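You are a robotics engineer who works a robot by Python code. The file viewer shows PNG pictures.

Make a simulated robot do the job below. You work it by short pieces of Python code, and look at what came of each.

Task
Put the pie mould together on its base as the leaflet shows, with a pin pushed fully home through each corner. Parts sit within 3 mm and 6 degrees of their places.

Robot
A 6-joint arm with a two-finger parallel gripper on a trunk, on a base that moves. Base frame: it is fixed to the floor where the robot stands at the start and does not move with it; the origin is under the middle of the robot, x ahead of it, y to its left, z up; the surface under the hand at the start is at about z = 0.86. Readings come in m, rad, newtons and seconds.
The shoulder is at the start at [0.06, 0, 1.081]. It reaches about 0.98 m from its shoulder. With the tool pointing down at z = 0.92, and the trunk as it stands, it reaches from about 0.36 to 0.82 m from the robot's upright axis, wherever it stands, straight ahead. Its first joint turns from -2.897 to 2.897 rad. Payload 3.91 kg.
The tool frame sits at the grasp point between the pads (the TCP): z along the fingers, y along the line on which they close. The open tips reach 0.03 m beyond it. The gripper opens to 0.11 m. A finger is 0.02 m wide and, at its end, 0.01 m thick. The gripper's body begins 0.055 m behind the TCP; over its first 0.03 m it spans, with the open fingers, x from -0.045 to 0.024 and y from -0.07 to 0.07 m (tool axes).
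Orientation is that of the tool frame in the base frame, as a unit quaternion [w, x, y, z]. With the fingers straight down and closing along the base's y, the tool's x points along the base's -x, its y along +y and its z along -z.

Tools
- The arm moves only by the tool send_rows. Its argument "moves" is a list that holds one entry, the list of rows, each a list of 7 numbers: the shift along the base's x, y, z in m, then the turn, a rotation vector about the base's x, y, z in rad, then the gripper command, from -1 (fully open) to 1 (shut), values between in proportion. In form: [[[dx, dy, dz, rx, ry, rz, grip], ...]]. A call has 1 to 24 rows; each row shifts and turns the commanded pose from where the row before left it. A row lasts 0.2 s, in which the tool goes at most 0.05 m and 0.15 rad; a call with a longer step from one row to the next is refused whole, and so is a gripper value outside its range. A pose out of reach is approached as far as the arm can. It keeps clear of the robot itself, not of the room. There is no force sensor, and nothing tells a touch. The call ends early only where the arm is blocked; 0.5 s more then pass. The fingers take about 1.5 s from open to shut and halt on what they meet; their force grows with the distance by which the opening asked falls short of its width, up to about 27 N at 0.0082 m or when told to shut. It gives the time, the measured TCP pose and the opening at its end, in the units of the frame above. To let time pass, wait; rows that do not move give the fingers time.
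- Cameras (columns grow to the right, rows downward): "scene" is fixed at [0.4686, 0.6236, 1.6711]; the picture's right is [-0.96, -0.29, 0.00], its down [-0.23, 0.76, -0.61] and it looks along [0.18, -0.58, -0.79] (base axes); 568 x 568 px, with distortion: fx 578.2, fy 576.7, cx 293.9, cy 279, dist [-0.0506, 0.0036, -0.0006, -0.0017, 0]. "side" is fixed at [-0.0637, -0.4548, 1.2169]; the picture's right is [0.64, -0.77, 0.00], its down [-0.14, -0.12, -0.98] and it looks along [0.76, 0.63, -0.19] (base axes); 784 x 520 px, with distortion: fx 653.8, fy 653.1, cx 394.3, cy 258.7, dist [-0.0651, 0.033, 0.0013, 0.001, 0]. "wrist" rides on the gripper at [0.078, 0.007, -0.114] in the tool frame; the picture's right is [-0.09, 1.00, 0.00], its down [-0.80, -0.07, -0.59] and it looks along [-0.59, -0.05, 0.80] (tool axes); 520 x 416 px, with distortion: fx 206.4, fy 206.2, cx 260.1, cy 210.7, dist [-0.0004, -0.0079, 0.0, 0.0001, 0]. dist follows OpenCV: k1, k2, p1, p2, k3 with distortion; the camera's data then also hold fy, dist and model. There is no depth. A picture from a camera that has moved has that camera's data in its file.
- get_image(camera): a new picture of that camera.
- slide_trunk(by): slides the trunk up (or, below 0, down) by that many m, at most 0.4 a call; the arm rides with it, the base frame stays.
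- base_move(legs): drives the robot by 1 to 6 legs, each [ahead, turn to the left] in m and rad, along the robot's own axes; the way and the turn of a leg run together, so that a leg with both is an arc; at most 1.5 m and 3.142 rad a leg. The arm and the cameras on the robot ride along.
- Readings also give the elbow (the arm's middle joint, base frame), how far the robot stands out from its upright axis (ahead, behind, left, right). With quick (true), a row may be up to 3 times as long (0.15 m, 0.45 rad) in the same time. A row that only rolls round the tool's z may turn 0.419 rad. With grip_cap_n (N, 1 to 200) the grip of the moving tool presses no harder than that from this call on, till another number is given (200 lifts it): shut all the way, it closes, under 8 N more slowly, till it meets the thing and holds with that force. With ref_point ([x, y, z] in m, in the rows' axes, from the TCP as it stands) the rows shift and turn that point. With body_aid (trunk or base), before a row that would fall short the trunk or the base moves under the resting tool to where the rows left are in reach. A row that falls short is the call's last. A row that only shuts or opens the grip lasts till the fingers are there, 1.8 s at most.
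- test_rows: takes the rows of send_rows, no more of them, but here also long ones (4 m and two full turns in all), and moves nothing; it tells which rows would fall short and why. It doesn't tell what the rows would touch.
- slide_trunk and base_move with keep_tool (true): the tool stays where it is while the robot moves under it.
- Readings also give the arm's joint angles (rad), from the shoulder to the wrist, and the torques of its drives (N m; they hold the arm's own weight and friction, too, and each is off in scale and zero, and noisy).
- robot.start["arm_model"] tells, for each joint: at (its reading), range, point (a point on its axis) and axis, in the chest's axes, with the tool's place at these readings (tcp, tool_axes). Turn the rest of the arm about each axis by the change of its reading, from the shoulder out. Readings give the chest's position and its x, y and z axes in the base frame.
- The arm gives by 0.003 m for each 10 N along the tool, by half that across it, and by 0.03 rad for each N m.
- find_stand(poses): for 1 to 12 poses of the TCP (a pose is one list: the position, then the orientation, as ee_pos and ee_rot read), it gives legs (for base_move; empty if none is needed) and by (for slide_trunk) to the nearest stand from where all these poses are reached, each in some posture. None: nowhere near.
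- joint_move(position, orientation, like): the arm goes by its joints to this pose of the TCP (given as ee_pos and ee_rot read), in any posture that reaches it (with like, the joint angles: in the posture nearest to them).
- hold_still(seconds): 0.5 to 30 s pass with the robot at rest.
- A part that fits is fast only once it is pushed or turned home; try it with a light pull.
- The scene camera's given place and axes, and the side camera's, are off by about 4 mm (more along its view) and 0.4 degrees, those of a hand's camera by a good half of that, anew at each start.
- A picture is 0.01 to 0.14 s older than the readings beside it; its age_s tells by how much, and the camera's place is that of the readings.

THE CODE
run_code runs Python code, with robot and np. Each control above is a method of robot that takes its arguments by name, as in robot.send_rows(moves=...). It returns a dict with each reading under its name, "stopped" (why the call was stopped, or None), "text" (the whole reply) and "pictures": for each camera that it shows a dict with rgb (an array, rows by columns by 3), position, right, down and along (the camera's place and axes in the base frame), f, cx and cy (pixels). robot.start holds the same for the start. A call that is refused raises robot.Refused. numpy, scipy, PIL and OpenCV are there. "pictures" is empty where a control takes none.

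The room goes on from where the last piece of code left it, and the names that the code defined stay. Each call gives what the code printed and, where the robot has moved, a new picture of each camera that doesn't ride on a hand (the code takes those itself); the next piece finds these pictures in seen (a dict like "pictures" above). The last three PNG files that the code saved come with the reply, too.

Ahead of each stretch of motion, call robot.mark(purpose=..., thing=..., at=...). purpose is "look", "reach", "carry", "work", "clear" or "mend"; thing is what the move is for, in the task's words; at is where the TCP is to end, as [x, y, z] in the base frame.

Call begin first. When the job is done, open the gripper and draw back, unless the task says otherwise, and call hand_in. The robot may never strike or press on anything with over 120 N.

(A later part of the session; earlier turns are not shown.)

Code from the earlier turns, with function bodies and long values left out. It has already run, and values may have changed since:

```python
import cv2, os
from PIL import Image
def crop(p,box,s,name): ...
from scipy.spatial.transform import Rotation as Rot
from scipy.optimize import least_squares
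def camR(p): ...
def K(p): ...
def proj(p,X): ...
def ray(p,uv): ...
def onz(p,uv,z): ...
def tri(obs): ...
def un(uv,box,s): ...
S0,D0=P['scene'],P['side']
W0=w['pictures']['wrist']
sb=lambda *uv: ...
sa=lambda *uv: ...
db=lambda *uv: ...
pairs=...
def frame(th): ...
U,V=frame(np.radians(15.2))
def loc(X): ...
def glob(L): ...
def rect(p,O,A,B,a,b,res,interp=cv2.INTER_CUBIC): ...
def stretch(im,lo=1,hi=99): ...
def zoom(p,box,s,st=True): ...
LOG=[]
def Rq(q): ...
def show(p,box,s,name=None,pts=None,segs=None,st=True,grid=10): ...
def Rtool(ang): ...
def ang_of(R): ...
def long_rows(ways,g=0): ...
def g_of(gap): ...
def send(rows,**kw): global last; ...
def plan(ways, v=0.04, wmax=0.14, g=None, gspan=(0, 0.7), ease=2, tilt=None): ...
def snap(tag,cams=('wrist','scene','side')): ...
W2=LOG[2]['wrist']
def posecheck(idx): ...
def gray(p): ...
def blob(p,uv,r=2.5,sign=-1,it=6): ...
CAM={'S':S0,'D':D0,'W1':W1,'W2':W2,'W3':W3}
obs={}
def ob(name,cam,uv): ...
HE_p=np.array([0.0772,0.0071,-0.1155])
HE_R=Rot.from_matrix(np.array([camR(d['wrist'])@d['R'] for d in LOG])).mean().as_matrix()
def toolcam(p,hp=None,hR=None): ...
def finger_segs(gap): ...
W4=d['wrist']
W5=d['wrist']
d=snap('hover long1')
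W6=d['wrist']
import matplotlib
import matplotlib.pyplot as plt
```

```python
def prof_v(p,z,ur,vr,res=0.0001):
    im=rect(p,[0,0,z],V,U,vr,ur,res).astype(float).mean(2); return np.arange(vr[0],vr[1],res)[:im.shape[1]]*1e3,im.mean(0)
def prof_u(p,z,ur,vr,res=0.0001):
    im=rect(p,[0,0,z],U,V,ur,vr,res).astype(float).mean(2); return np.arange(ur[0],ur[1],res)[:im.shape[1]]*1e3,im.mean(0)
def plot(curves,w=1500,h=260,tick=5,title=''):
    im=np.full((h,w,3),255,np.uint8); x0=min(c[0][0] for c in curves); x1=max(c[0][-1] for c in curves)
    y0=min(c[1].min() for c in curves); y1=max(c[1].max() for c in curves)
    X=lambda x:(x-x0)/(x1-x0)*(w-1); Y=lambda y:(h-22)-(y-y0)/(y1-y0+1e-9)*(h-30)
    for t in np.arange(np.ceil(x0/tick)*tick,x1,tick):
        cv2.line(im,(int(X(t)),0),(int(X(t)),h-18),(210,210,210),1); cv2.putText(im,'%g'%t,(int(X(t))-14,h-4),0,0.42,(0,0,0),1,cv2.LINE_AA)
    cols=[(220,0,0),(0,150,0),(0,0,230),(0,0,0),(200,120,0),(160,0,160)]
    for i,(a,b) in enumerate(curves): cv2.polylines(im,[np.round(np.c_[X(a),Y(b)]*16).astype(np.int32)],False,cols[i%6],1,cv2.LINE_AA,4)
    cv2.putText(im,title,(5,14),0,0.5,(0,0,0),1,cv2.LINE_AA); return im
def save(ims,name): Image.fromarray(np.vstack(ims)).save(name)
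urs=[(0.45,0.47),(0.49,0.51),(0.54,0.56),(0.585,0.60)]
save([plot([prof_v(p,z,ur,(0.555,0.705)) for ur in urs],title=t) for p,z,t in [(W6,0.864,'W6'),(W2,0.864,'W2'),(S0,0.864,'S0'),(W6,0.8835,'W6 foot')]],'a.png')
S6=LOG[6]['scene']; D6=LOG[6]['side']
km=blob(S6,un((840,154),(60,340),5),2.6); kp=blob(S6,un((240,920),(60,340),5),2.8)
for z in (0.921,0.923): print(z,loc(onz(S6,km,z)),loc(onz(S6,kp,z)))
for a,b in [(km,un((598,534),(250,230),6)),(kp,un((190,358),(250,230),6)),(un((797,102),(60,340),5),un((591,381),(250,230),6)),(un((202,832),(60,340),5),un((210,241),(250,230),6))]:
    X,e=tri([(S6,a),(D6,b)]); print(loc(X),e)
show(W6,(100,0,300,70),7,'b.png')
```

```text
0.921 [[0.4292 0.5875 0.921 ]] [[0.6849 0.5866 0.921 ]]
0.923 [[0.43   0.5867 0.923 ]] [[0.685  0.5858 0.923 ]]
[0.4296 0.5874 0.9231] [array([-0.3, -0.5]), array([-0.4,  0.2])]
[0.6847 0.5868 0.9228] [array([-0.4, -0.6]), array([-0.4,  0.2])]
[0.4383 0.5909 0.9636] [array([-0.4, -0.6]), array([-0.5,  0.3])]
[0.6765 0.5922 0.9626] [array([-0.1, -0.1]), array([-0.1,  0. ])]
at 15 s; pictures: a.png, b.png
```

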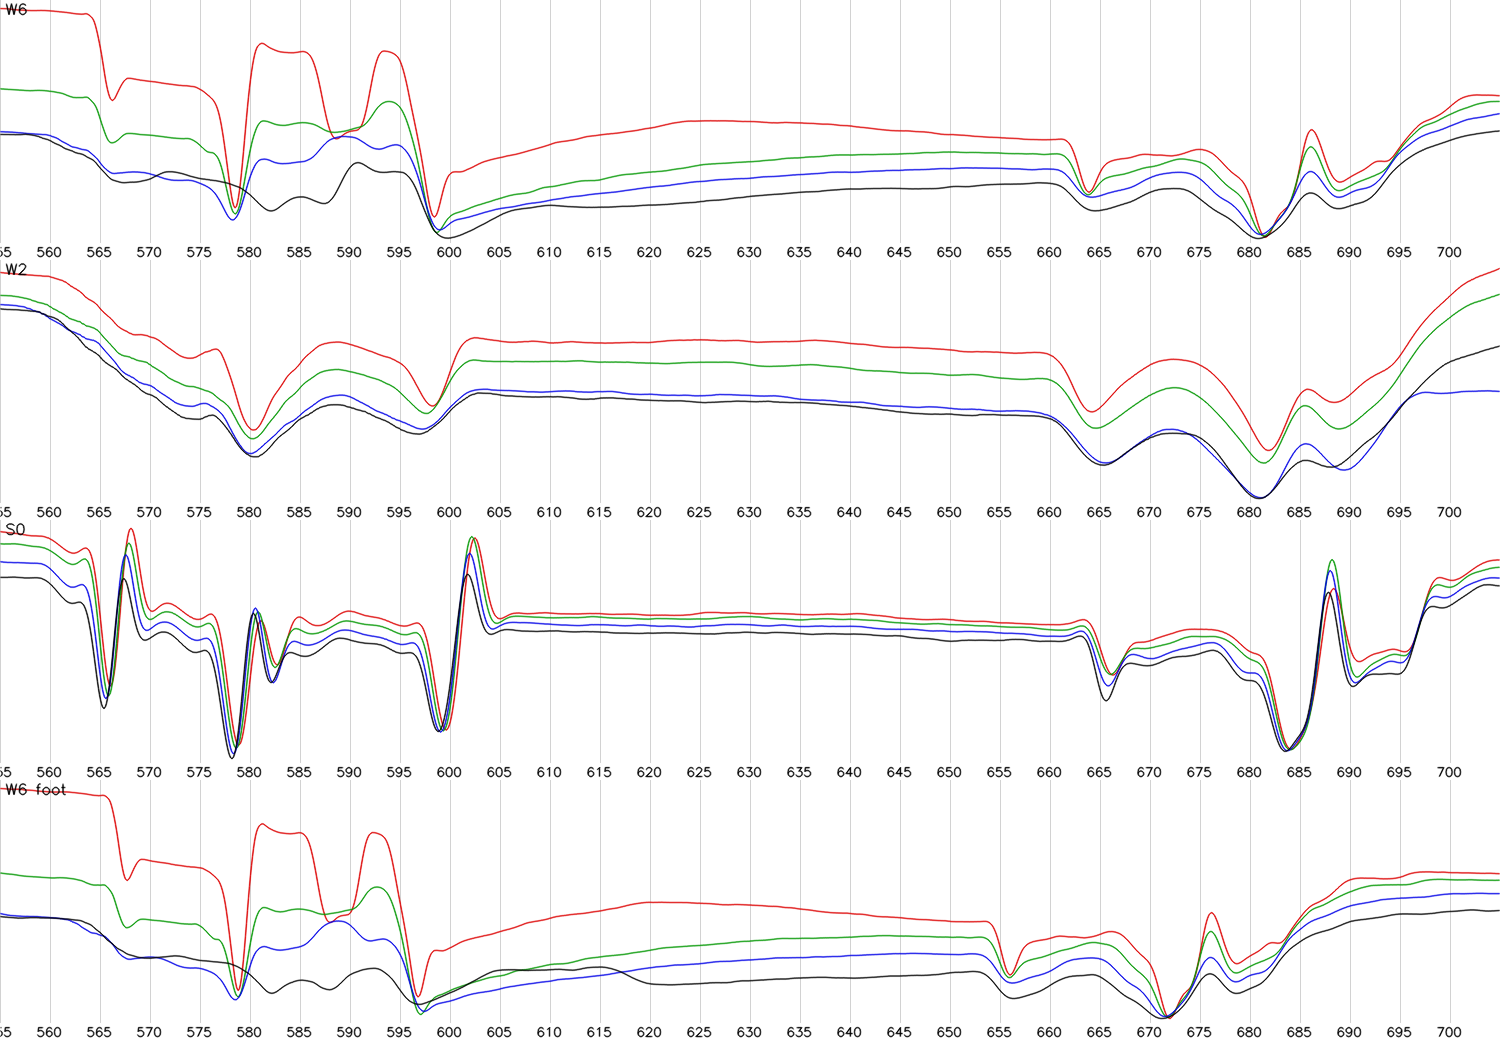

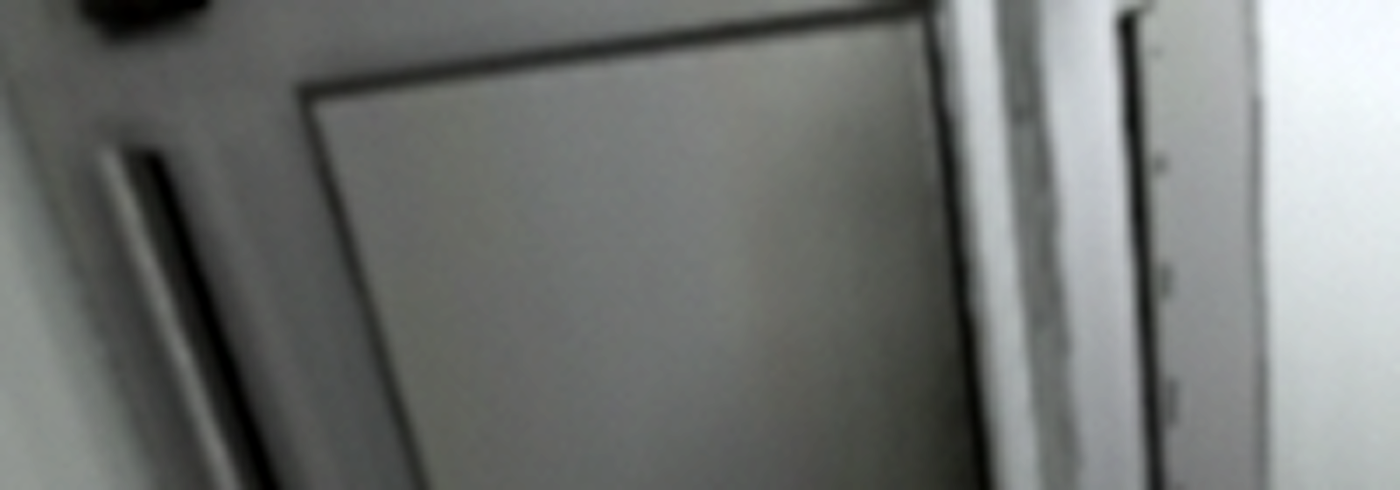

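```python
CAM.update({'W4':W4,'W5':W5,'W6':W6})
def montage(items,r=12,s=10,cols=6):
    tiles=[]
    for lab,p,uv in items:
        a=(np.arange(2*r*s)+0.5)/s-r
        mx,my=np.meshgrid((uv[0]+a).astype(np.float32),(uv[1]+a).astype(np.float32))
        t=stretch(cv2.remap(p['rgb'],mx,my,cv2.INTER_CUBIC,borderMode=cv2.BORDER_REPLICATE),0.5,99.5).copy()
        c=r*s; cv2.line(t,(c-6,c),(c+6,c),(255,0,0),1); cv2.line(t,(c,c-6),(c,c+6),(255,0,0),1)
        cv2.putText(t,lab,(3,14),0,0.5,(255,0,255),1,cv2.LINE_AA); t[0]=255;t[:,0]=255; tiles.append(t)
    while len(tiles)%cols: tiles.append(np.zeros_like(tiles[0]))
    return np.vstack([np.hstack(tiles[i:i+cols]) for i in range(0,len(tiles),cols)])
def edge_pts(p,a,b,n_out,sign,search=0.003,n=14,half=0.004):
    # a,b world ends; returns pixel points of the strongest gradient of given sign along n_out
    a=np.array(a);b=np.array(b);t=(b-a)/np.linalg.norm(b-a);out=[]
    for c in np.linspace(a,b,n):
        im=rect(p,c,n_out,t,(-search,search),(-half,half),0.0001).astype(float).mean(2)
        uv=proj(p,c)[0]
        if not(2<uv[0]<p['rgb'].shape[1]-3 and 1<uv[1]<p['rgb'].shape[0]-3): continue
        pr=cv2.GaussianBlur(im.mean(0)[None],(0,0),3,borderType=cv2.BORDER_REPLICATE)[0]; g=np.gradient(pr)*sign; k=np.argmax(g)
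        out.append((c+n_out*(-search+k*0.0001),g[k]))
    return np.array([o[0] for o in out]),np.array([o[1] for o in out])
for c,(u0,u1,v0,v1),ulim in [('S',(0.4412,0.6672,0.601,0.6646),0.66),('W1',(0.439,0.664,0.602,0.666),0.655),('W2',(0.442,0.668,0.5995,0.6625),0.60),('W6',(0.442,0.668,0.5993,0.6628),0.58)]:
    p=CAM[c]; z=0.864
    for nm,a,b,no in [('um',(u0,v0+.008,z),(u0,v1-.008,z),-U),('up',(u1,v0+.008,z),(u1,v1-.008,z),U),('vn',(u0+.008,v0,z),(ulim,v0,z),-V),('vf',(u0+.008,v1,z),(ulim,v1,z),V)]:
        if nm=='up' and c in('W2','W6'): continue
        X,g=edge_pts(p,glob(a),glob(b),no,-1,search=0.005 if c=='W1' else 0.003,n=8)
        print(c,nm,np.round(loc(X)[:,0 if nm[0]=='u' else 1]*1e3,1),np.round(g.mean(),2))
PT={'T1':(0.1405,0.5663,0.9057),'T2':(0.2008,0.5657,0.9055),'T3':(0.2616,0.5657,0.9057),'T4':(0.3216,0.5655,0.906),
 'Rnm':(0.091,0.5405,0.8625),'Rnp':(0.3704,0.5396,0.8621),'Rfp':(0.3715,0.7785,0.8621),
 'Bfm':(0.4269,0.6807,0.8635),'Bnm':(0.4259,0.5877,0.8635),'Bnp':(0.6813,0.5865,0.8635),'Bfp':(0.6817,0.6792,0.8635)}
vis={'T1':'S D W3 W4 W5','T2':'S D W3 W4 W5','T3':'S D W3 W4 W5','T4':'S D W3','Rnm':'S D','Rnp':'S D W2','Rfp':'S W1 W2','Bfm':'S W1 W2','Bnm':'S D W1 W2','Bnp':'S D W1','Bfp':'S W1'}
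items=[(n+' '+c,CAM[c],proj(CAM[c],glob(PT[n]))[0]) for n in PT for c in vis[n].split()]
Image.fromarray(montage(items[:20],r=14,cols=5)).save('a.png'); Image.fromarray(montage(items[20:],r=14,cols=5)).save('b.png')
```

```text
S um [442.4 442.3 442.5 442.4 442.5 442.6 442.4 442.8] 2.91
S up [667.3 667.4 667.5 667.4 667.5 667.5 667.6 667.6] 3.74
S vn [601.4 601.  600.8 600.6 600.6 600.4 600.3 600.3] 5.32
S vf [665.  664.8 664.8 664.8 664.7 664.5 664.3 664.3] 1.79
W1 um [439.7 439.7 439.6 439.6 439.6 439.7 439.7 439.8] 1.38
W1 up [663.9 662.9 663.1 663.3 663.5 663.7 663.8 663.6] 0.51
W1 vn [601.9 601.6 601.3 601.2 601.3 601.1 601.  600.9] 1.09
W1 vf [665.6 665.2 665.3 665.3 665.  665.2 664.7 664.4] 0.41
W2 um [440.4 440.9 440.6 440.9 440.7 440.8 440.8 440.9] 1.71
W2 vn [599.8 599.6 599.4 599.1 600.1 599.6 599.3 600.1] 0.69
W2 vf [662.3 662.4 662.5 662.3 662.7 662.8 662.5 661.9] 0.66
W6 um [441.2 441.2 441.2 441.3 441.3 441.3 441.4 441.4] 4.89
W6 vn [599.1 599.2 599.2 599.5 599.3 599.6 599.8 600.3] 1.3
W6 vf [662.9 662.8 662.6 662.6 662.6 662.4 662.3 662.4] 1.64
at 15 s; pictures: a.png, b.png
```

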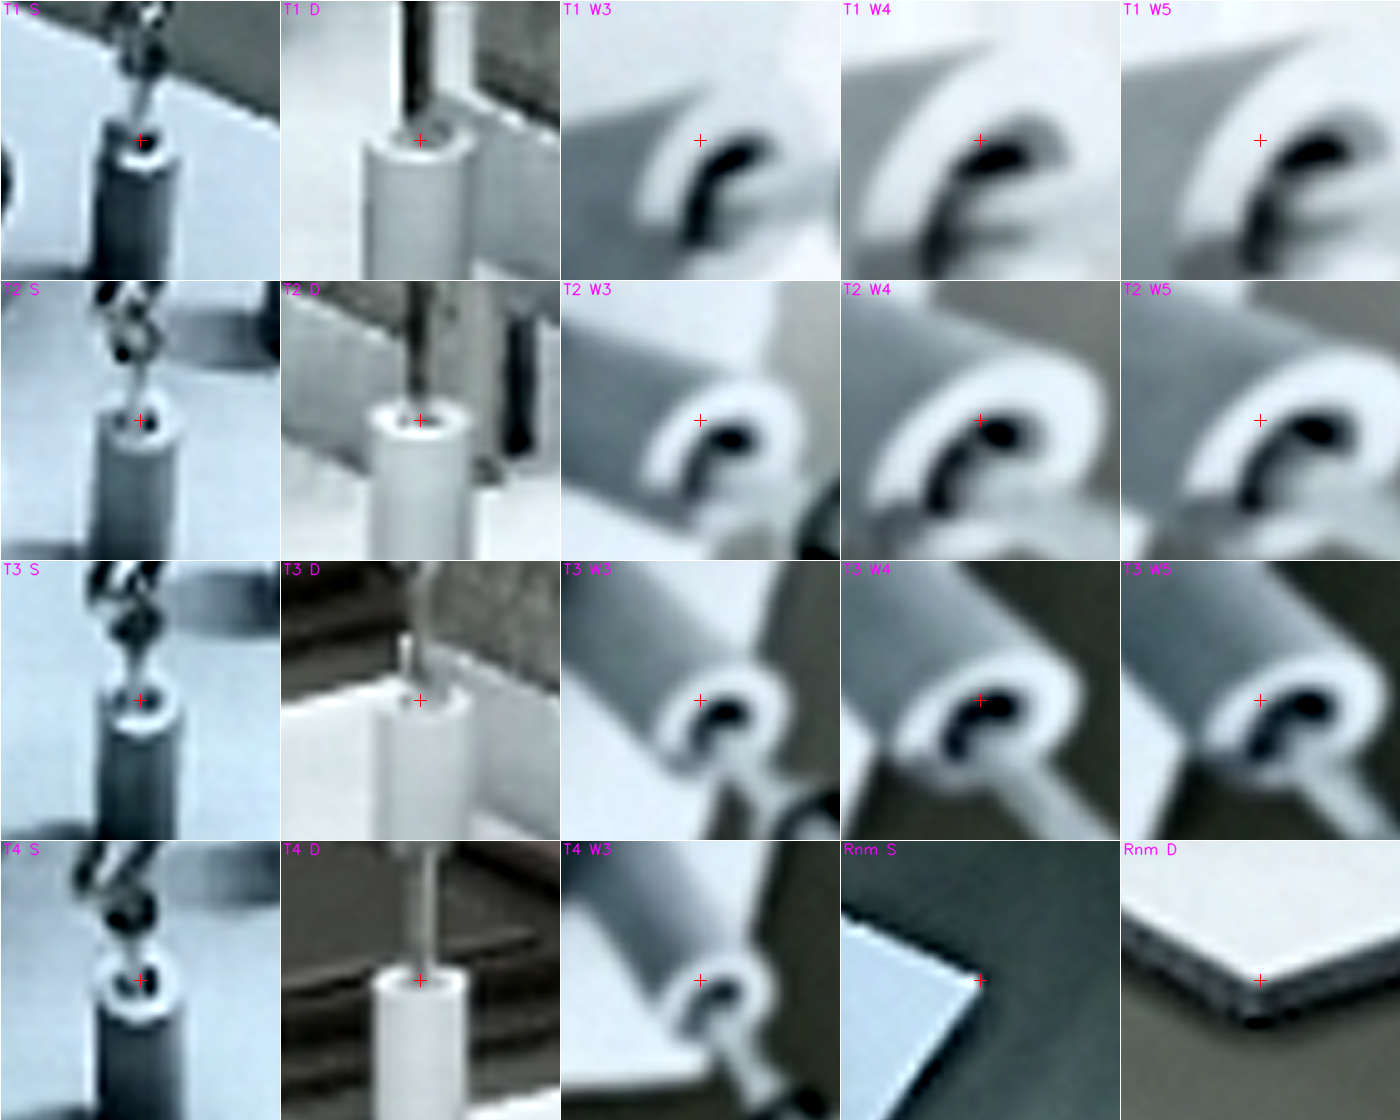

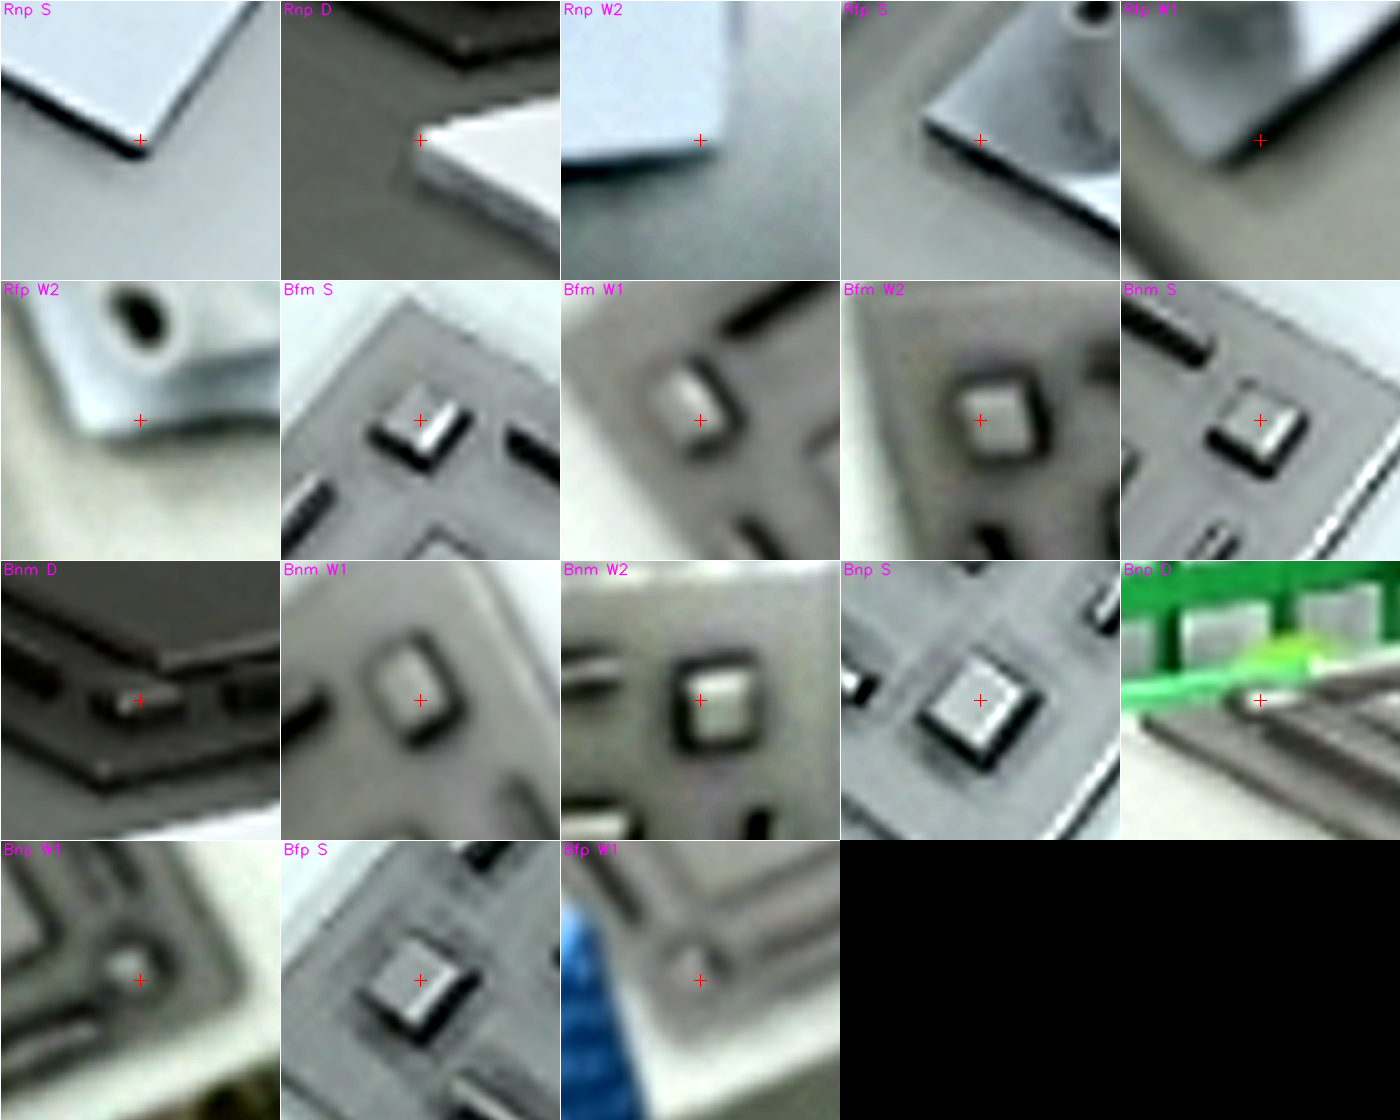

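```python
def circ(p,X,r,sign,search=0.0015,fixr=False,it=4,n=36):
    # circle in horizontal plane through X (world); sign=+1 brighter outward
    g=gray(p).astype(np.float32); X=np.array(X,float); th=np.linspace(0,2*np.pi,n,endpoint=False); dd=np.c_[np.cos(th),np.sin(th),0*th]
    for k in range(it):
        rr=r+np.arange(-search,search+1e-9,0.00005)
        uv=proj(p,(X+dd[:,None,:]*rr[None,:,None]).reshape(-1,3)).reshape(n,-1,2).astype(np.float32)
        z=cv2.remap(g,uv[...,0],uv[...,1],cv2.INTER_CUBIC); z=cv2.GaussianBlur(z,(0,0),sigmaX=4,sigmaY=0.3,borderType=cv2.BORDER_REPLICATE)
        gr=np.gradient(z,axis=1)*sign; j=gr.argmax(1); w_=np.clip(gr.max(1),0,None); w_[(j<2)|(j>len(rr)-3)]*=0.1; w_=np.minimum(w_/np.percentile(w_,70),1)**2
        e=rr[j]-r
        f=lambda x: w_*(dd[:,:2]@x[:2]+(0 if fixr else x[2])-e)*1e3
        x=least_squares(f,np.zeros(3),loss='soft_l1',f_scale=0.15,x_scale=1e-3).x
        X[:2]+=x[:2]; r+=0 if fixr else x[2]
    return X,r
for n,c,off in [('T1','W3',(3.5,5)),('T1','W4',(2,5)),('T1','W5',(3.5,5)),('T2','W3',(2.3,3.5)),('T2','W4',(1,3)),('T2','W5',(3,3)),('T3','W3',(2.3,2)),('T3','W4',(0.7,1.5)),('T3','W5',(3,1.5)),('T4','W3',(1.5,1.5)),('T2','S',(0,0)),('T3','S',(0,0)),('T4','S',(0,0))]:
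    p=CAM[c]; X0=onz(p,proj(p,glob(PT[n]))[0]+off,0.9057)[0]; X,rr=circ(p,X0,0.007,-1,fixr=True); ob(n,c,proj(p,X)[0]); print(n,c,loc(X0)*1e3,loc(X)*1e3)
for n in ('T1','T2','T3','T4'): ob(n,'D',proj(D0,glob(PT[n]))[0])
ob('T1','S',proj(S0,glob(PT['T1']))[0]+(0.1,0.3))
for c,uv in [('W4',(1139/3,512/3)),('W5',(1135/3,514/3))]: ob('SAp',c,blob(CAM[c],uv,7))
for n,c in [('SAp','W3'),('SAp','W4'),('SAp','W5'),('SBm','W3'),('LNp','W2')]:
    z=0.938 if n[0]=='S' else 0.903; X0=onz(CAM[c],obs[n][c],z)[0]; X,rr=circ(CAM[c],X0,0.0032,1); print(n,c,loc(X0)*1e3,loc(X)*1e3,rr)
for n,c,off in [('Rnm','S',(0.2,0)),('Rnm','D',(-0.2,0.2)),('Rnp','S',(0.3,0.6)),('Rnp','D',(-0.4,-0.7)),('Rnp','W2',(2.0,0.8)),('Rfp','S',(-5.7,-2.5)),('Rfp','W1',(-4.8,2.5)),('Rfp','W2',(-5.8,2.0)),
   ('Bfm','S',(0,-0.3)),('Bfm','W1',(-1.2,-1.3)),('Bfm','W2',(1.3,0)),('Bnm','S',(-0.2,-0.2)),('Bnm','D',(0.3,-0.4)),('Bnm','W1',(-1.0,-1.2)),('Bnm','W2',(1.7,0.2)),('Bnp','S',(0,-0.2)),('Bnp','W1',(-1.1,-1.3)),('Bfp','S',(-0.2,-0.2)),('Bfp','W1',(-0.8,-1.8))]:
    ob(n,c,proj(CAM[c],glob(PT[n]))[0]+off)
for n,dct in {'Ffm':{'S':(442.7,665.0),'W1':(439.75,665.6),'W2':(440.9,662.5),'W6':(441.4,662.9)},'Fnm':{'S':(442.3,601.2),'W1':(439.6,601.7),'W2':(440.6,599.7),'W6':(441.15,599.1)},
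              'Ffp':{'S':(667.65,664.2),'W1':(663.8,664.6)},'Fnp':{'S':(667.3,600.2),'W1':(663.1,600.9)}}.items():
    for c,(a,b) in dct.items(): ob(n,c,proj(CAM[c],glob([a/1e3,b/1e3,0.864]))[0])
ob('Fnm','D',pairs['floor near -y'][1])
ob('Hm','S',km); ob('Hp','S',kp); ob('Hm','D',un((598,534),(250,230),6)); ob('Hp','D',un((190,358),(250,230),6))
def setcam(p,pos,R):
    q=dict(p); q['position']=pos; q['right'],q['down'],q['along']=R; return q
def rv(x): return Rot.from_rotvec(x).as_matrix()
def toolpose(i):
    # fused from the pose reading and the camera's place
    d=LOG[i]; p=d['wrist']; R2=camR(p).T@HE_R; R=Rot.from_matrix([d['R'],R2]).mean().as_matrix()
    return 0.5*(d['pos']+p['position']-R2@HE_p),R
def BA(obs,sig_pose=0.0006,sig_rot=0.0015,extra=None,verbose=True,weights={}):
    views=sorted({c for o in obs.values() for c in o if c[0]=='W'},key=lambda c:int(c[1:]))
    names=[n for n,o in obs.items() if len(o)>=2 or n in('LFm',)]
    X0=np.array([tri([(CAM[c],uv) for c,uv in obs[n].items()])[0] for n in names])
    TP={c:toolpose(int(c[1:])) for c in views}
    nv=len(views)
    def unpack(x):
        cams={'S':setcam(S0,S0['position']+x[0:3],camR(S0)@rv(x[3:6])),'D':setcam(D0,D0['position']+x[6:9],camR(D0)@rv(x[9:12]))}
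        hp=HE_p+x[12:15]; hR=HE_R@rv(x[15:18]); T={}
        for i,c in enumerate(views):
            y=x[18+6*i:24+6*i]; tp=TP[c][0]+y[:3]; tR=rv(y[3:])@TP[c][1]; T[c]=(tp,tR); cams[c]=setcam(W0,tp+tR@hp,hR@tR.T)
        return cams,(hp,hR),T,dict(zip(names,X0+x[18+6*nv:].reshape(-1,3)))
    byc={}
    for n in names:
        for c,uv in obs[n].items(): byc.setdefault(c,[]).append((n,uv))
    def res(x):
        cams,he,T,X=unpack(x); r=[x[0:3]/0.005,x[3:6]/0.006,x[6:9]/0.005,x[9:12]/0.006,x[12:15]/0.002,x[15:18]/0.004]
        y=x[18:18+6*nv].reshape(-1,6); r+=[(y[:,:3]/sig_pose).ravel(),(y[:,3:]/sig_rot).ravel()]
        for c,l in byc.items():
            e=proj(cams[c],[X[n] for n,_ in l])-np.array([uv for _,uv in l]); sg=np.array([weights.get((n,c),0.3) for n,_ in l])
            r.append((e/sg[:,None]).ravel())
        if extra: r.append(np.ravel(extra(cams,he,T,X)))
        return np.concatenate(r)
    s=least_squares(res,np.zeros(18+6*nv+3*len(names)),x_scale=1e-3,loss='soft_l1',f_scale=2)
    cams,he,T,X=unpack(s.x)
    if verbose:
        print('cost',s.cost,'dof',len(s.fun)-len(s.x)); print('S',s.x[:6]*1e3,'D',s.x[6:12]*1e3,'HE',s.x[12:18]*1e3)
        for i,c in enumerate(views): print(c,np.round(loc(T[c][0])*1e3,1),'corr',np.round(loc(s.x[18+6*i:21+6*i])*1e3,1),np.round(loc(s.x[21+6*i:24+6*i])*1e3,1))
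        for n in names: print(n,np.round(loc(X[n])*1e3,1),' '.join('%s:%.1f'%(c,np.linalg.norm(proj(cams[c],X[n])[0]-uv)) for c,uv in obs[n].items()))
    return cams,he,T,X
def extra1(cams,he,T,X):
    z=lambda n:X[n][2]; r=[]
    for grp in (['LFm','LNm','LNp','LFp'],['SAm','SAp','SBm','SBp'],['T1','T2','T3','T4'],['Rnm','Rnp','Rfp'],['Bfm','Bnm','Bnp','Bfp'],['Ffm','Fnm','Fnp','Ffp']):
        r+=[(z(n)-z(grp[0]))/0.0002 for n in grp[1:]]
    r.append((np.linalg.norm(X['Hm']-X['Hp'])-np.linalg.norm(X['LNm']-X['LNp']))/0.0002)
    for a,b in (('Hm','LNm'),('Hp','LNp')):
        r+=list((T['W6'][1].T@(X[a]-T['W6'][0])-T['W5'][1].T@(X[b]-T['W5'][0]))/np.array([0.0004,0.001,0.001]))
    return r
cams,he,T,X=BA(obs,extra=extra1,weights={(n,'D'):0.4 for n in obs})
```

```text
T1 W3 [143.7438 562.5744 905.7   ] [142.8472 561.9275 905.7   ]
T1 W4 [142.5926 564.2656 905.7   ] [142.6458 564.1977 905.7   ]
T1 W5 [142.6185 563.433  905.7   ] [141.7782 561.887  905.7   ]
T2 W3 [204.0041 562.7648 905.7   ] [204.4421 562.7267 905.7   ]
T2 W4 [202.7969 564.3345 905.7   ] [203.6371 564.2051 905.7   ]
T2 W5 [202.9186 562.9693 905.7   ] [203.5832 561.9341 905.7   ]
T3 W3 [264.2568 562.5363 905.7   ] [264.6825 562.4744 905.7   ]
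T3 W4 [263.235  564.5597 905.7   ] [264.0617 564.1565 905.7   ]
T3 W5 [263.4121 562.6116 905.7   ] [264.1701 561.833  905.7   ]
T4 W3 [324.4312 562.8803 905.7   ] [324.7559 562.5184 905.7   ]
T2 S [200.9368 565.6276 905.7   ] [200.9631 566.1535 905.7   ]
T3 S [261.6 565.7 905.7] [261.5725 566.1139 905.7   ]
T4 S [321.442  565.6085 905.7   ] [321.7814 565.4695 905.7   ]
SAp W3 [210.6755 620.5904 938.    ] [210.6427 620.5189 938.    ] 0.00293451765370923
SAp W4 [209.9173 622.1213 938.    ] [209.9366 622.0196 938.    ] 0.0028646422816274927
SAp W5 [209.8179 620.1572 938.    ] [209.8831 620.1808 938.    ] 0.0027748132170729296
SBm W3 [258.801  620.4874 938.    ] [258.7518 619.1827 938.    ] 0.003380570874338494
LNp W2 [359.0507 685.7909 903.    ] [358.9995 685.545  903.    ] 0.0031511367430377456
cost 23.45645897600274 dof 101
S [ 2.1665 -2.4061 -7.0621  3.7261 -3.8006  1.66  ] D [ 1.9888  4.2416  1.0407  2.4044  1.6586 -1.9038] HE [ 2.2854  1.0332 -0.7624  2.7231  1.9353  0.3175]
W1 [ 587.1  478.9 1185.6] corr [ 0.2 -0.4  0.1] [0.5 0.6 0.5]
W2 [ 430.8  609.3 1070. ] corr [-0.2  0.1  0.3] [ 0.4 -0.1 -0.4]
W3 [ 234.   693.4 1005.5] corr [ 0.1  0.2 -0.4] [-0.5  0.8  0.8]
W4 [230.1 690.8 931.7] corr [-0.3 -0.1  0.6] [ 0.3 -0.9 -0.2]
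W5 [230.  690.1 931.6] corr [ 0.2 -0.  -0.3] [-0.5  0.3 -0.6]
W6 [552.3 588.8 951.6] corr [ 0.   0.2 -0.3] [-0.1 -0.2 -0. ]
LFm [105.6 749.5 906.5] S:0.2 D:0.2
LNm [105.6 684.6 906.5] S:0.1 D:0.2
SAm [115.6 620.2 940.7] S:0.0 D:0.1
SAp [207.7 619.9 940.6] S:0.4 W3:0.1 W4:0.1 W5:0.0
SBm [255.5 619.7 940.7] S:0.1 W3:0.0 D:0.2
SBp [347.2 618.6 940.7] S:0.2 W2:0.1
LNp [357.4 683.6 906.5] S:0.1 W2:0.1 W1:0.2 W3:0.2
LFp [357.7 748.4 906.5] S:0.1 W2:0.1 W1:0.2
T1 [140.7 562.5 909. ] W3:0.4 W4:0.2 W5:0.2 D:0.2 S:0.5
T2 [201.4 562.5 909. ] W3:0.3 W4:0.3 W5:0.2 S:0.2 D:0.4
T3 [261.4 562.3 909. ] W3:0.2 W4:0.1 W5:0.0 S:0.3 D:0.2
T4 [320.9 562.1 909. ] W3:0.1 S:0.1 D:0.1
Rnm [ 91.6 537.  866.2] S:0.0 D:0.0
Rnp [369.8 535.8 866.2] S:0.2 D:0.1 W2:0.1
Rfp [371.3 783.5 866.2] S:0.1 W1:0.3 W2:0.3
Bfm [424.8 676.1 867.4] S:0.3 W1:0.2 W2:0.3
Bnm [424.2 584.  867.4] S:0.3 D:0.1 W1:0.2 W2:0.2
Bnp [675.8 583.  867.4] S:0.1 W1:0.1
Bfp [676.  674.2 867.4] S:0.2 W1:0.6
Ffm [439.6 661.  866. ] S:0.1 W1:0.2 W2:0.3 W6:0.1
Fnm [439.4 597.8 866. ] S:0.1 W1:0.1 W2:0.3 W6:0.0 D:0.7
Ffp [662.4 660.3 866. ] S:0.1 W1:0.2
Fnp [662.  597.1 866. ] S:0.1 W1:0.1
Hm [428.  583.3 926.2] S:0.2 D:0.4
Hp [679.8 582.3 925.9] S:0.2 D:0.1
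at 15 s; pictures: none, as the robot has not moved
```

```python
send(plan([(0.5495,0.5899,0.936,-90)],v=0.012,ease=1))
d=snap('low long1'); W7=d['wrist']; CAM['W7']=W7; posecheck([7]); print(loc(toolpose(7)[0]))
def fixed(d): 
    return setcam(d['scene'],cams['S']['position'],camR(cams['S'])),setcam(d['side'],cams['D']['position'],camR(cams['D']))
def wcam(i,T_=None):
    tp,tR=toolpose(i) if T_ is None else T_; return setcam(LOG[i]['wrist'],tp+tR@he[0],he[1]@tR.T)
S7,D7=fixed(d)
for n in ('Hm','Hp'):
    X0=X[n]+toolpose(7)[0]-T['W6'][0]; b=blob(S7,proj(S7,X0)[0],2.7); print(n,loc(X0)*1e3,loc(onz(S7,b,X0[2]))*1e3)
def floor_edges(p,ulim=(0.45,0.57),which=('um','vf'),z=0.866):
    u0,u1,v0,v1=0.4395,0.6622,0.5975,0.6607; out={}
    for nm,a,b,no in [('um',(u0,v0+.012,z),(u0,v1-.012,z),-U),('up',(u1,v0+.012,z),(u1,v1-.012,z),U),('vn',(ulim[0],v0,z),(ulim[1],v0,z),-V),('vf',(ulim[0],v1,z),(ulim[1],v1,z),V)]:
        if nm not in which: continue
        Xe,g=edge_pts(p,glob(a),glob(b),no,-1,n=8)
        if len(Xe): out[nm]=loc(Xe); print(nm,np.round(loc(Xe)[:,0 if nm[0]=='u' else 1]*1e3,1),np.round(g.mean(),2))
    return out
floor_edges(wcam(6,T['W6'])); floor_edges(wcam(7))
save([plot([prof_v(p,0.867,ur,(0.555,0.705)) for ur in urs],title=t) for p,t in [(wcam(6,T['W6']),'W6'),(wcam(7),'W7')]],'a.png')
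show(W7,(100,0,300,100),7,'b.png')
```

```text
t 16.4 stopped None cmd [0.5495 0.5899 0.936 ] ang -90.00 err mm [-0.2 -1.   0.1] rot mrad [1.6 1.2 4.3] gap 0.0027
snap 7 low long1 loc [0.5493 0.5889 0.9361] gap 0.0027
7 low long1 cam-read [  75.9    8.2 -114.9] [-0.  -0.6  0. ] | cam-cmd [  76.3    8.7 -114.9] [-1.6 -1.8 -4.3]
[0.55   0.5884 0.9358]
Hm [425.6923 582.9075 910.4051] [[425.8359 583.3237 910.4051]]
Hp [677.4851 581.9225 910.087 ] [[677.5958 583.0322 910.087 ]]
um [437.  439.4 439.5 439.5 439.5 439.5 439.6 439.6] 5.95
vf [661.  660.9 660.7 660.7 660.6 660.5 660.4 660.5] 1.68
um [437.2 436.9 439.6 439.7 439.7 439.7 439.7 439.8] 6.51
vf [660.3 660.2 660.1 660.  659.9 659.9 659.8 659.8] 1.66
at 16 s; pictures: scene, side, a.png, b.png
```

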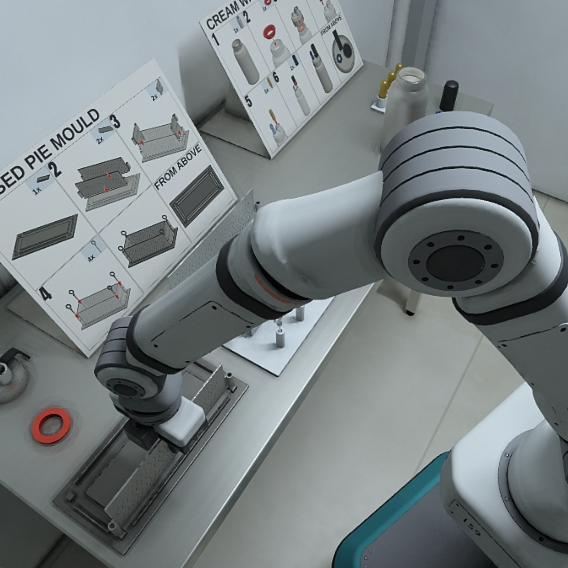

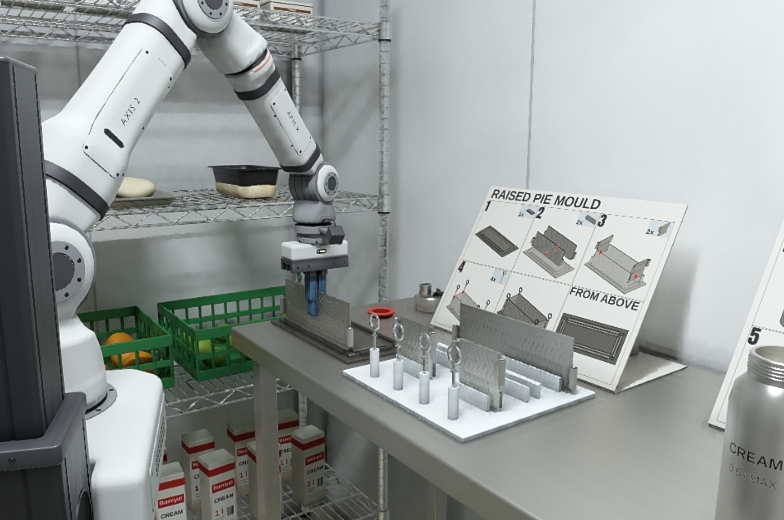

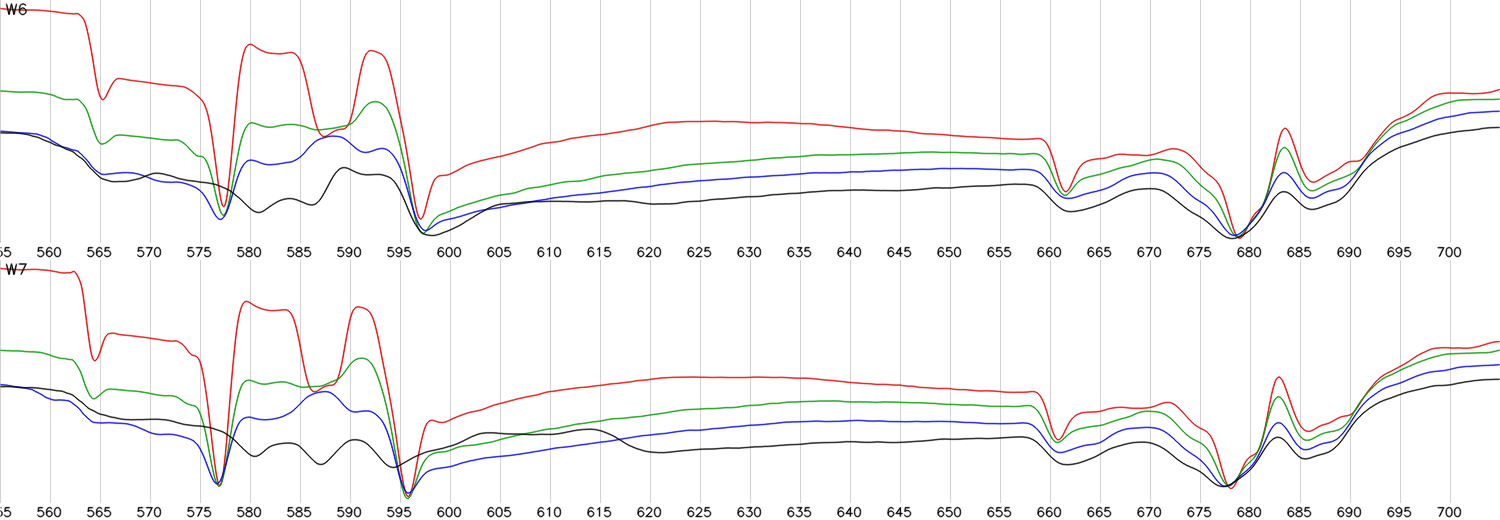

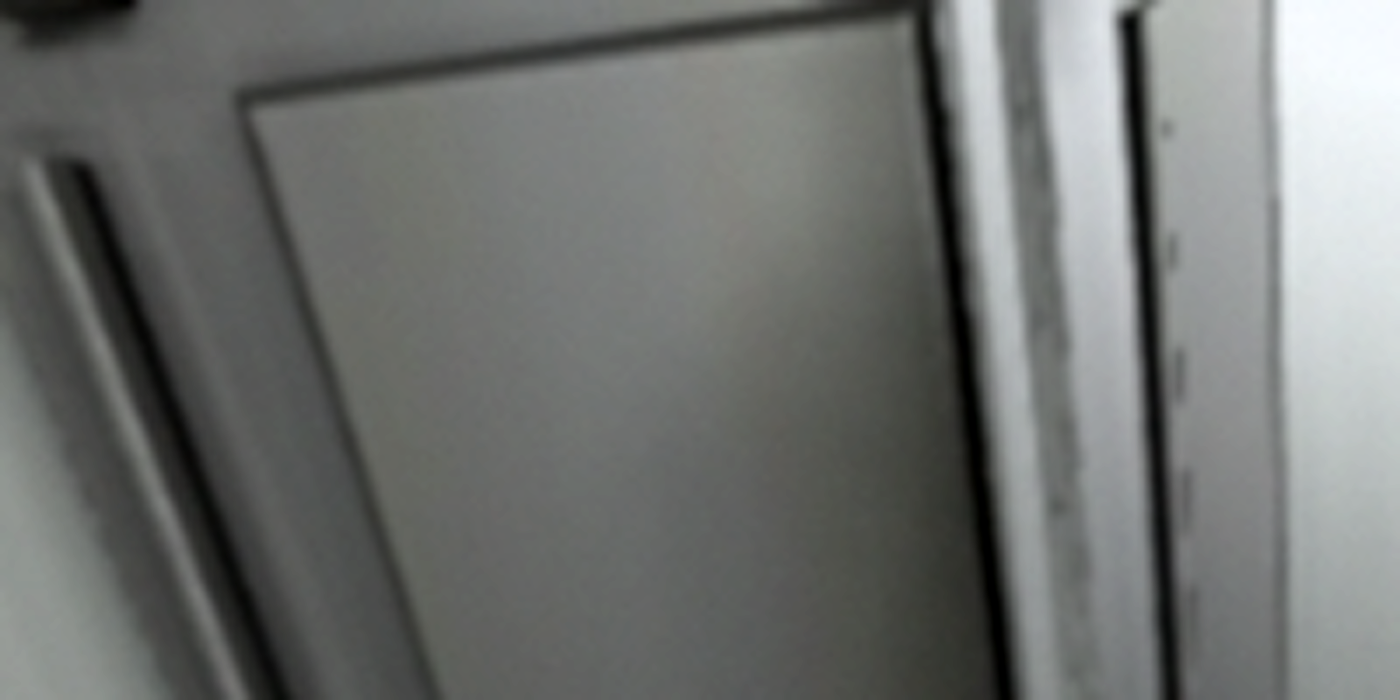

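```python
send(plan([(0.5484,0.5899,0.9280,-90)],v=0.006,ease=1))
d=snap('down long1'); W8=d['wrist']; CAM['W8']=W8; posecheck([8]); print(loc(toolpose(8)[0]),d['tau'],LOG[7]['tau'])
S8,D8=fixed(d)
for n in ('Hm','Hp'):
    X0=X[n]+toolpose(8)[0]-T['W6'][0]; b=blob(S8,proj(S8,X0)[0],2.7); print(n,loc(X0)*1e3,loc(onz(S8,b,X0[2]))*1e3)
floor_edges(wcam(8))
show(W8,(100,0,300,100),7,'a.png')
show(d['side'],(260,260,400,380),9,'b.png')
```

```text
t 17.1 stopped None cmd [0.5484 0.5899 0.928 ] ang -90.00 err mm [ 0.9 -2.1  1.7] rot mrad [0.  0.  5.9] gap 0.0028
snap 8 down long1 loc [0.5493 0.5878 0.9297] gap 0.0028
8 down long1 cam-read [  75.8    6.7 -113. ] [-0.9 -1.2  0.3] | cam-cmd [  74.8    8.3 -114.7] [-0.9 -1.2 -5.6]
[0.5501 0.5881 0.9285] [0.3, -18.78, -0.3, -6.21, 0.18, 0.03, 0.11] [0.34, -19.47, -0.29, -6.91, 0.12, -0.13, -0.09]
Hm [425.8379 582.5923 903.0844] [[424.6538 583.4506 903.0844]]
Hp [677.6307 581.6072 902.7663] [[677.035  583.3904 902.7663]]
um [438.5 438.1 437.6 437.  436.7 440.8 440.9 440.9] 9.95
vf [660.1 660.  659.9 659.7 659.6 659.5 659.5 659.3] 1.9
at 17 s; pictures: scene, side, a.png, b.png
```

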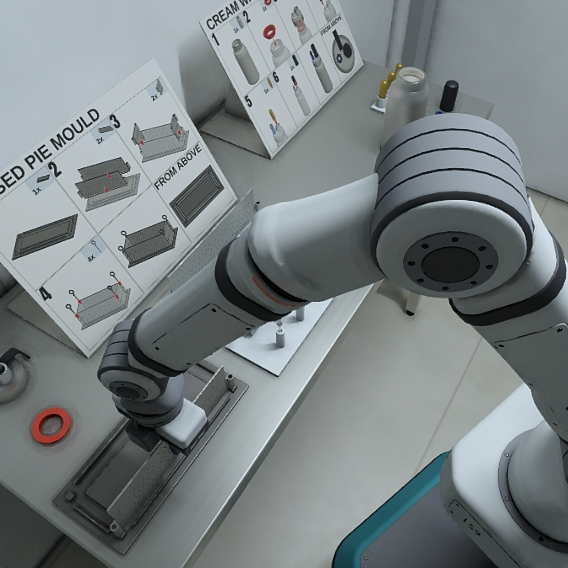

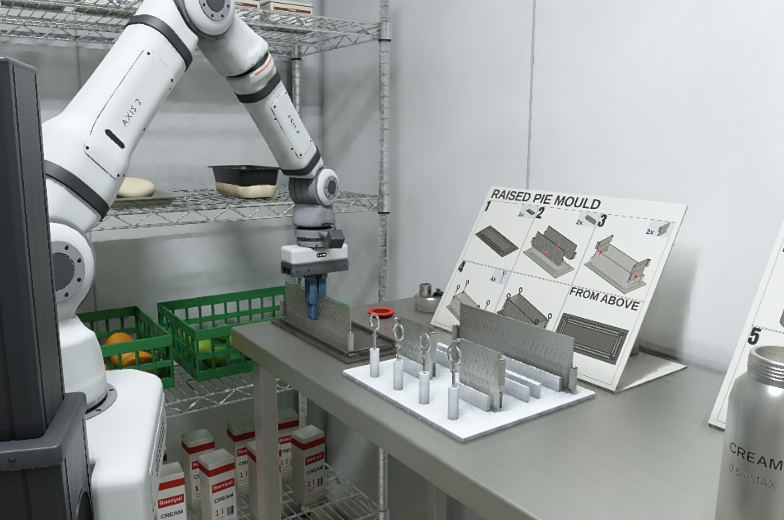

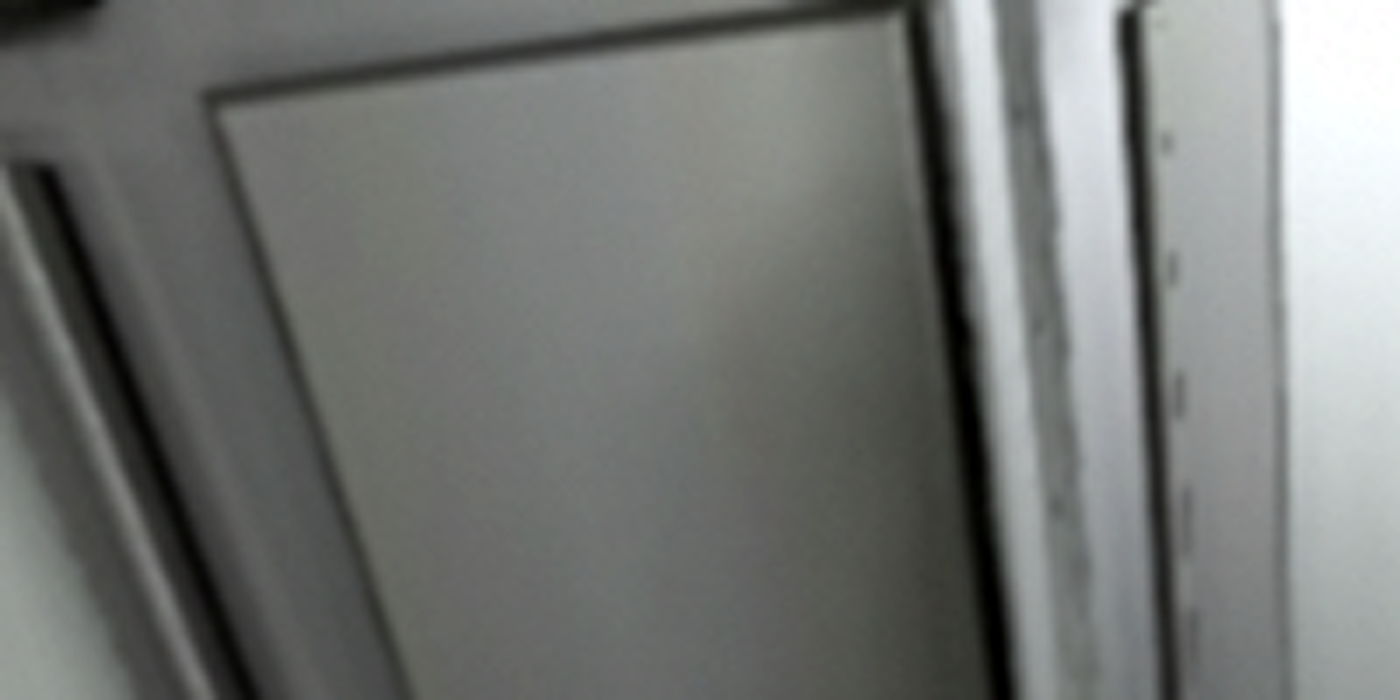

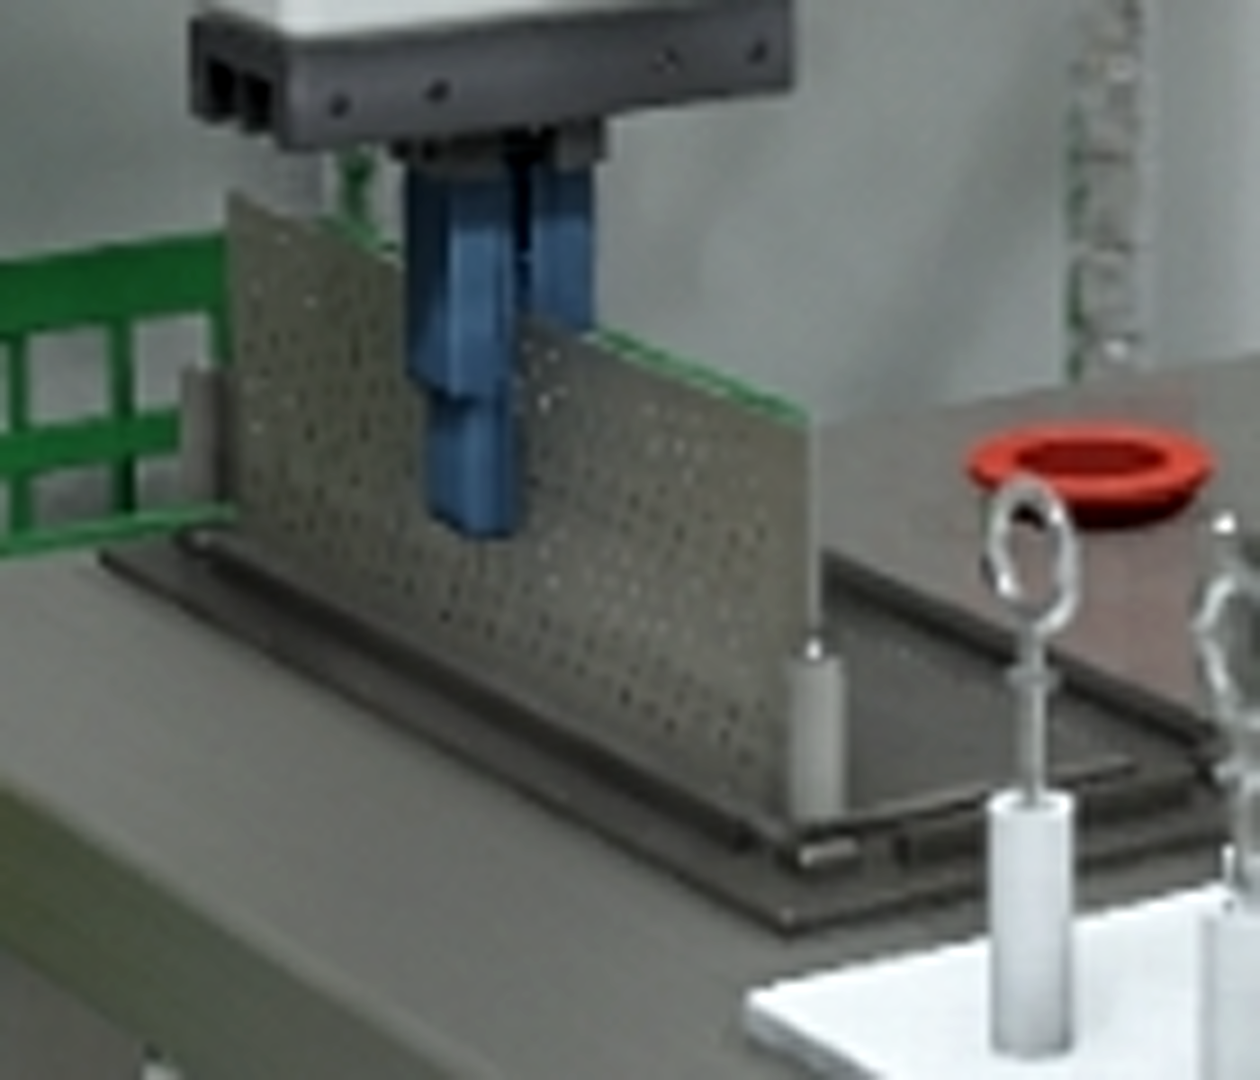

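```python
robot.mark(purpose='clear',thing='first long wall',at=glob([0.5484,0.5899,0.99]).tolist())
rows=[[0,0,0,0,0,0,g_of(0.022)]]
send(rows)
robot.mark(purpose='reach',thing='second long wall',at=glob([0.2315,0.7565,0.932]).tolist())
send(plan([(0.5484,0.5899,0.975,-90),(0.50,0.625,1.025,-90),(0.27,0.745,1.025,-90),(0.2315,0.7565,0.99,-90)]))
d=snap('above long2'); W9=d['wrist']; CAM['W9']=W9; posecheck([9]); print(loc(toolpose(9)[0]))
crop(W9,(0,0,520,280),3,'a.png')
S9,D9=fixed(d)
for n,L in (('m',(0.4247,0.5835,0.903)),('p',(0.6765,0.583,0.903))):
    b=blob(S9,proj(S9,glob(L))[0],2.7); print(n,loc(onz(S9,b,0.9033))*1e3)
show(d['scene'],(40,335,260,565),5,'b.png')
```

```text
t 17.9 stopped None cmd [0.5484 0.5899 0.928 ] ang -90.00 err mm [ 2.4 -1.2  0.2] rot mrad [-2.4  3.2 -2.9] gap 0.0216
t 21.2 stopped None cmd [0.2315 0.7565 0.99  ] ang -90.00 err mm [ 3.6 -1.8  2.7] rot mrad [-1.2  1.6 -4.1] gap 0.0216
snap 9 above long2 loc [0.2351 0.7547 0.9927] gap 0.0216
9 above long2 cam-read [  78.4    5.6 -113.2] [-1.1 -0.1 -0.6] | cam-cmd [  74.9    7.9 -115.8] [ 0.2 -1.7  3.5]
[0.2345 0.7554 0.9915]
m [[424.85   583.1001 903.3   ]]
p [[676.8516 582.5995 903.3   ]]
at 21 s; pictures: scene, side, a.png, b.png
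```

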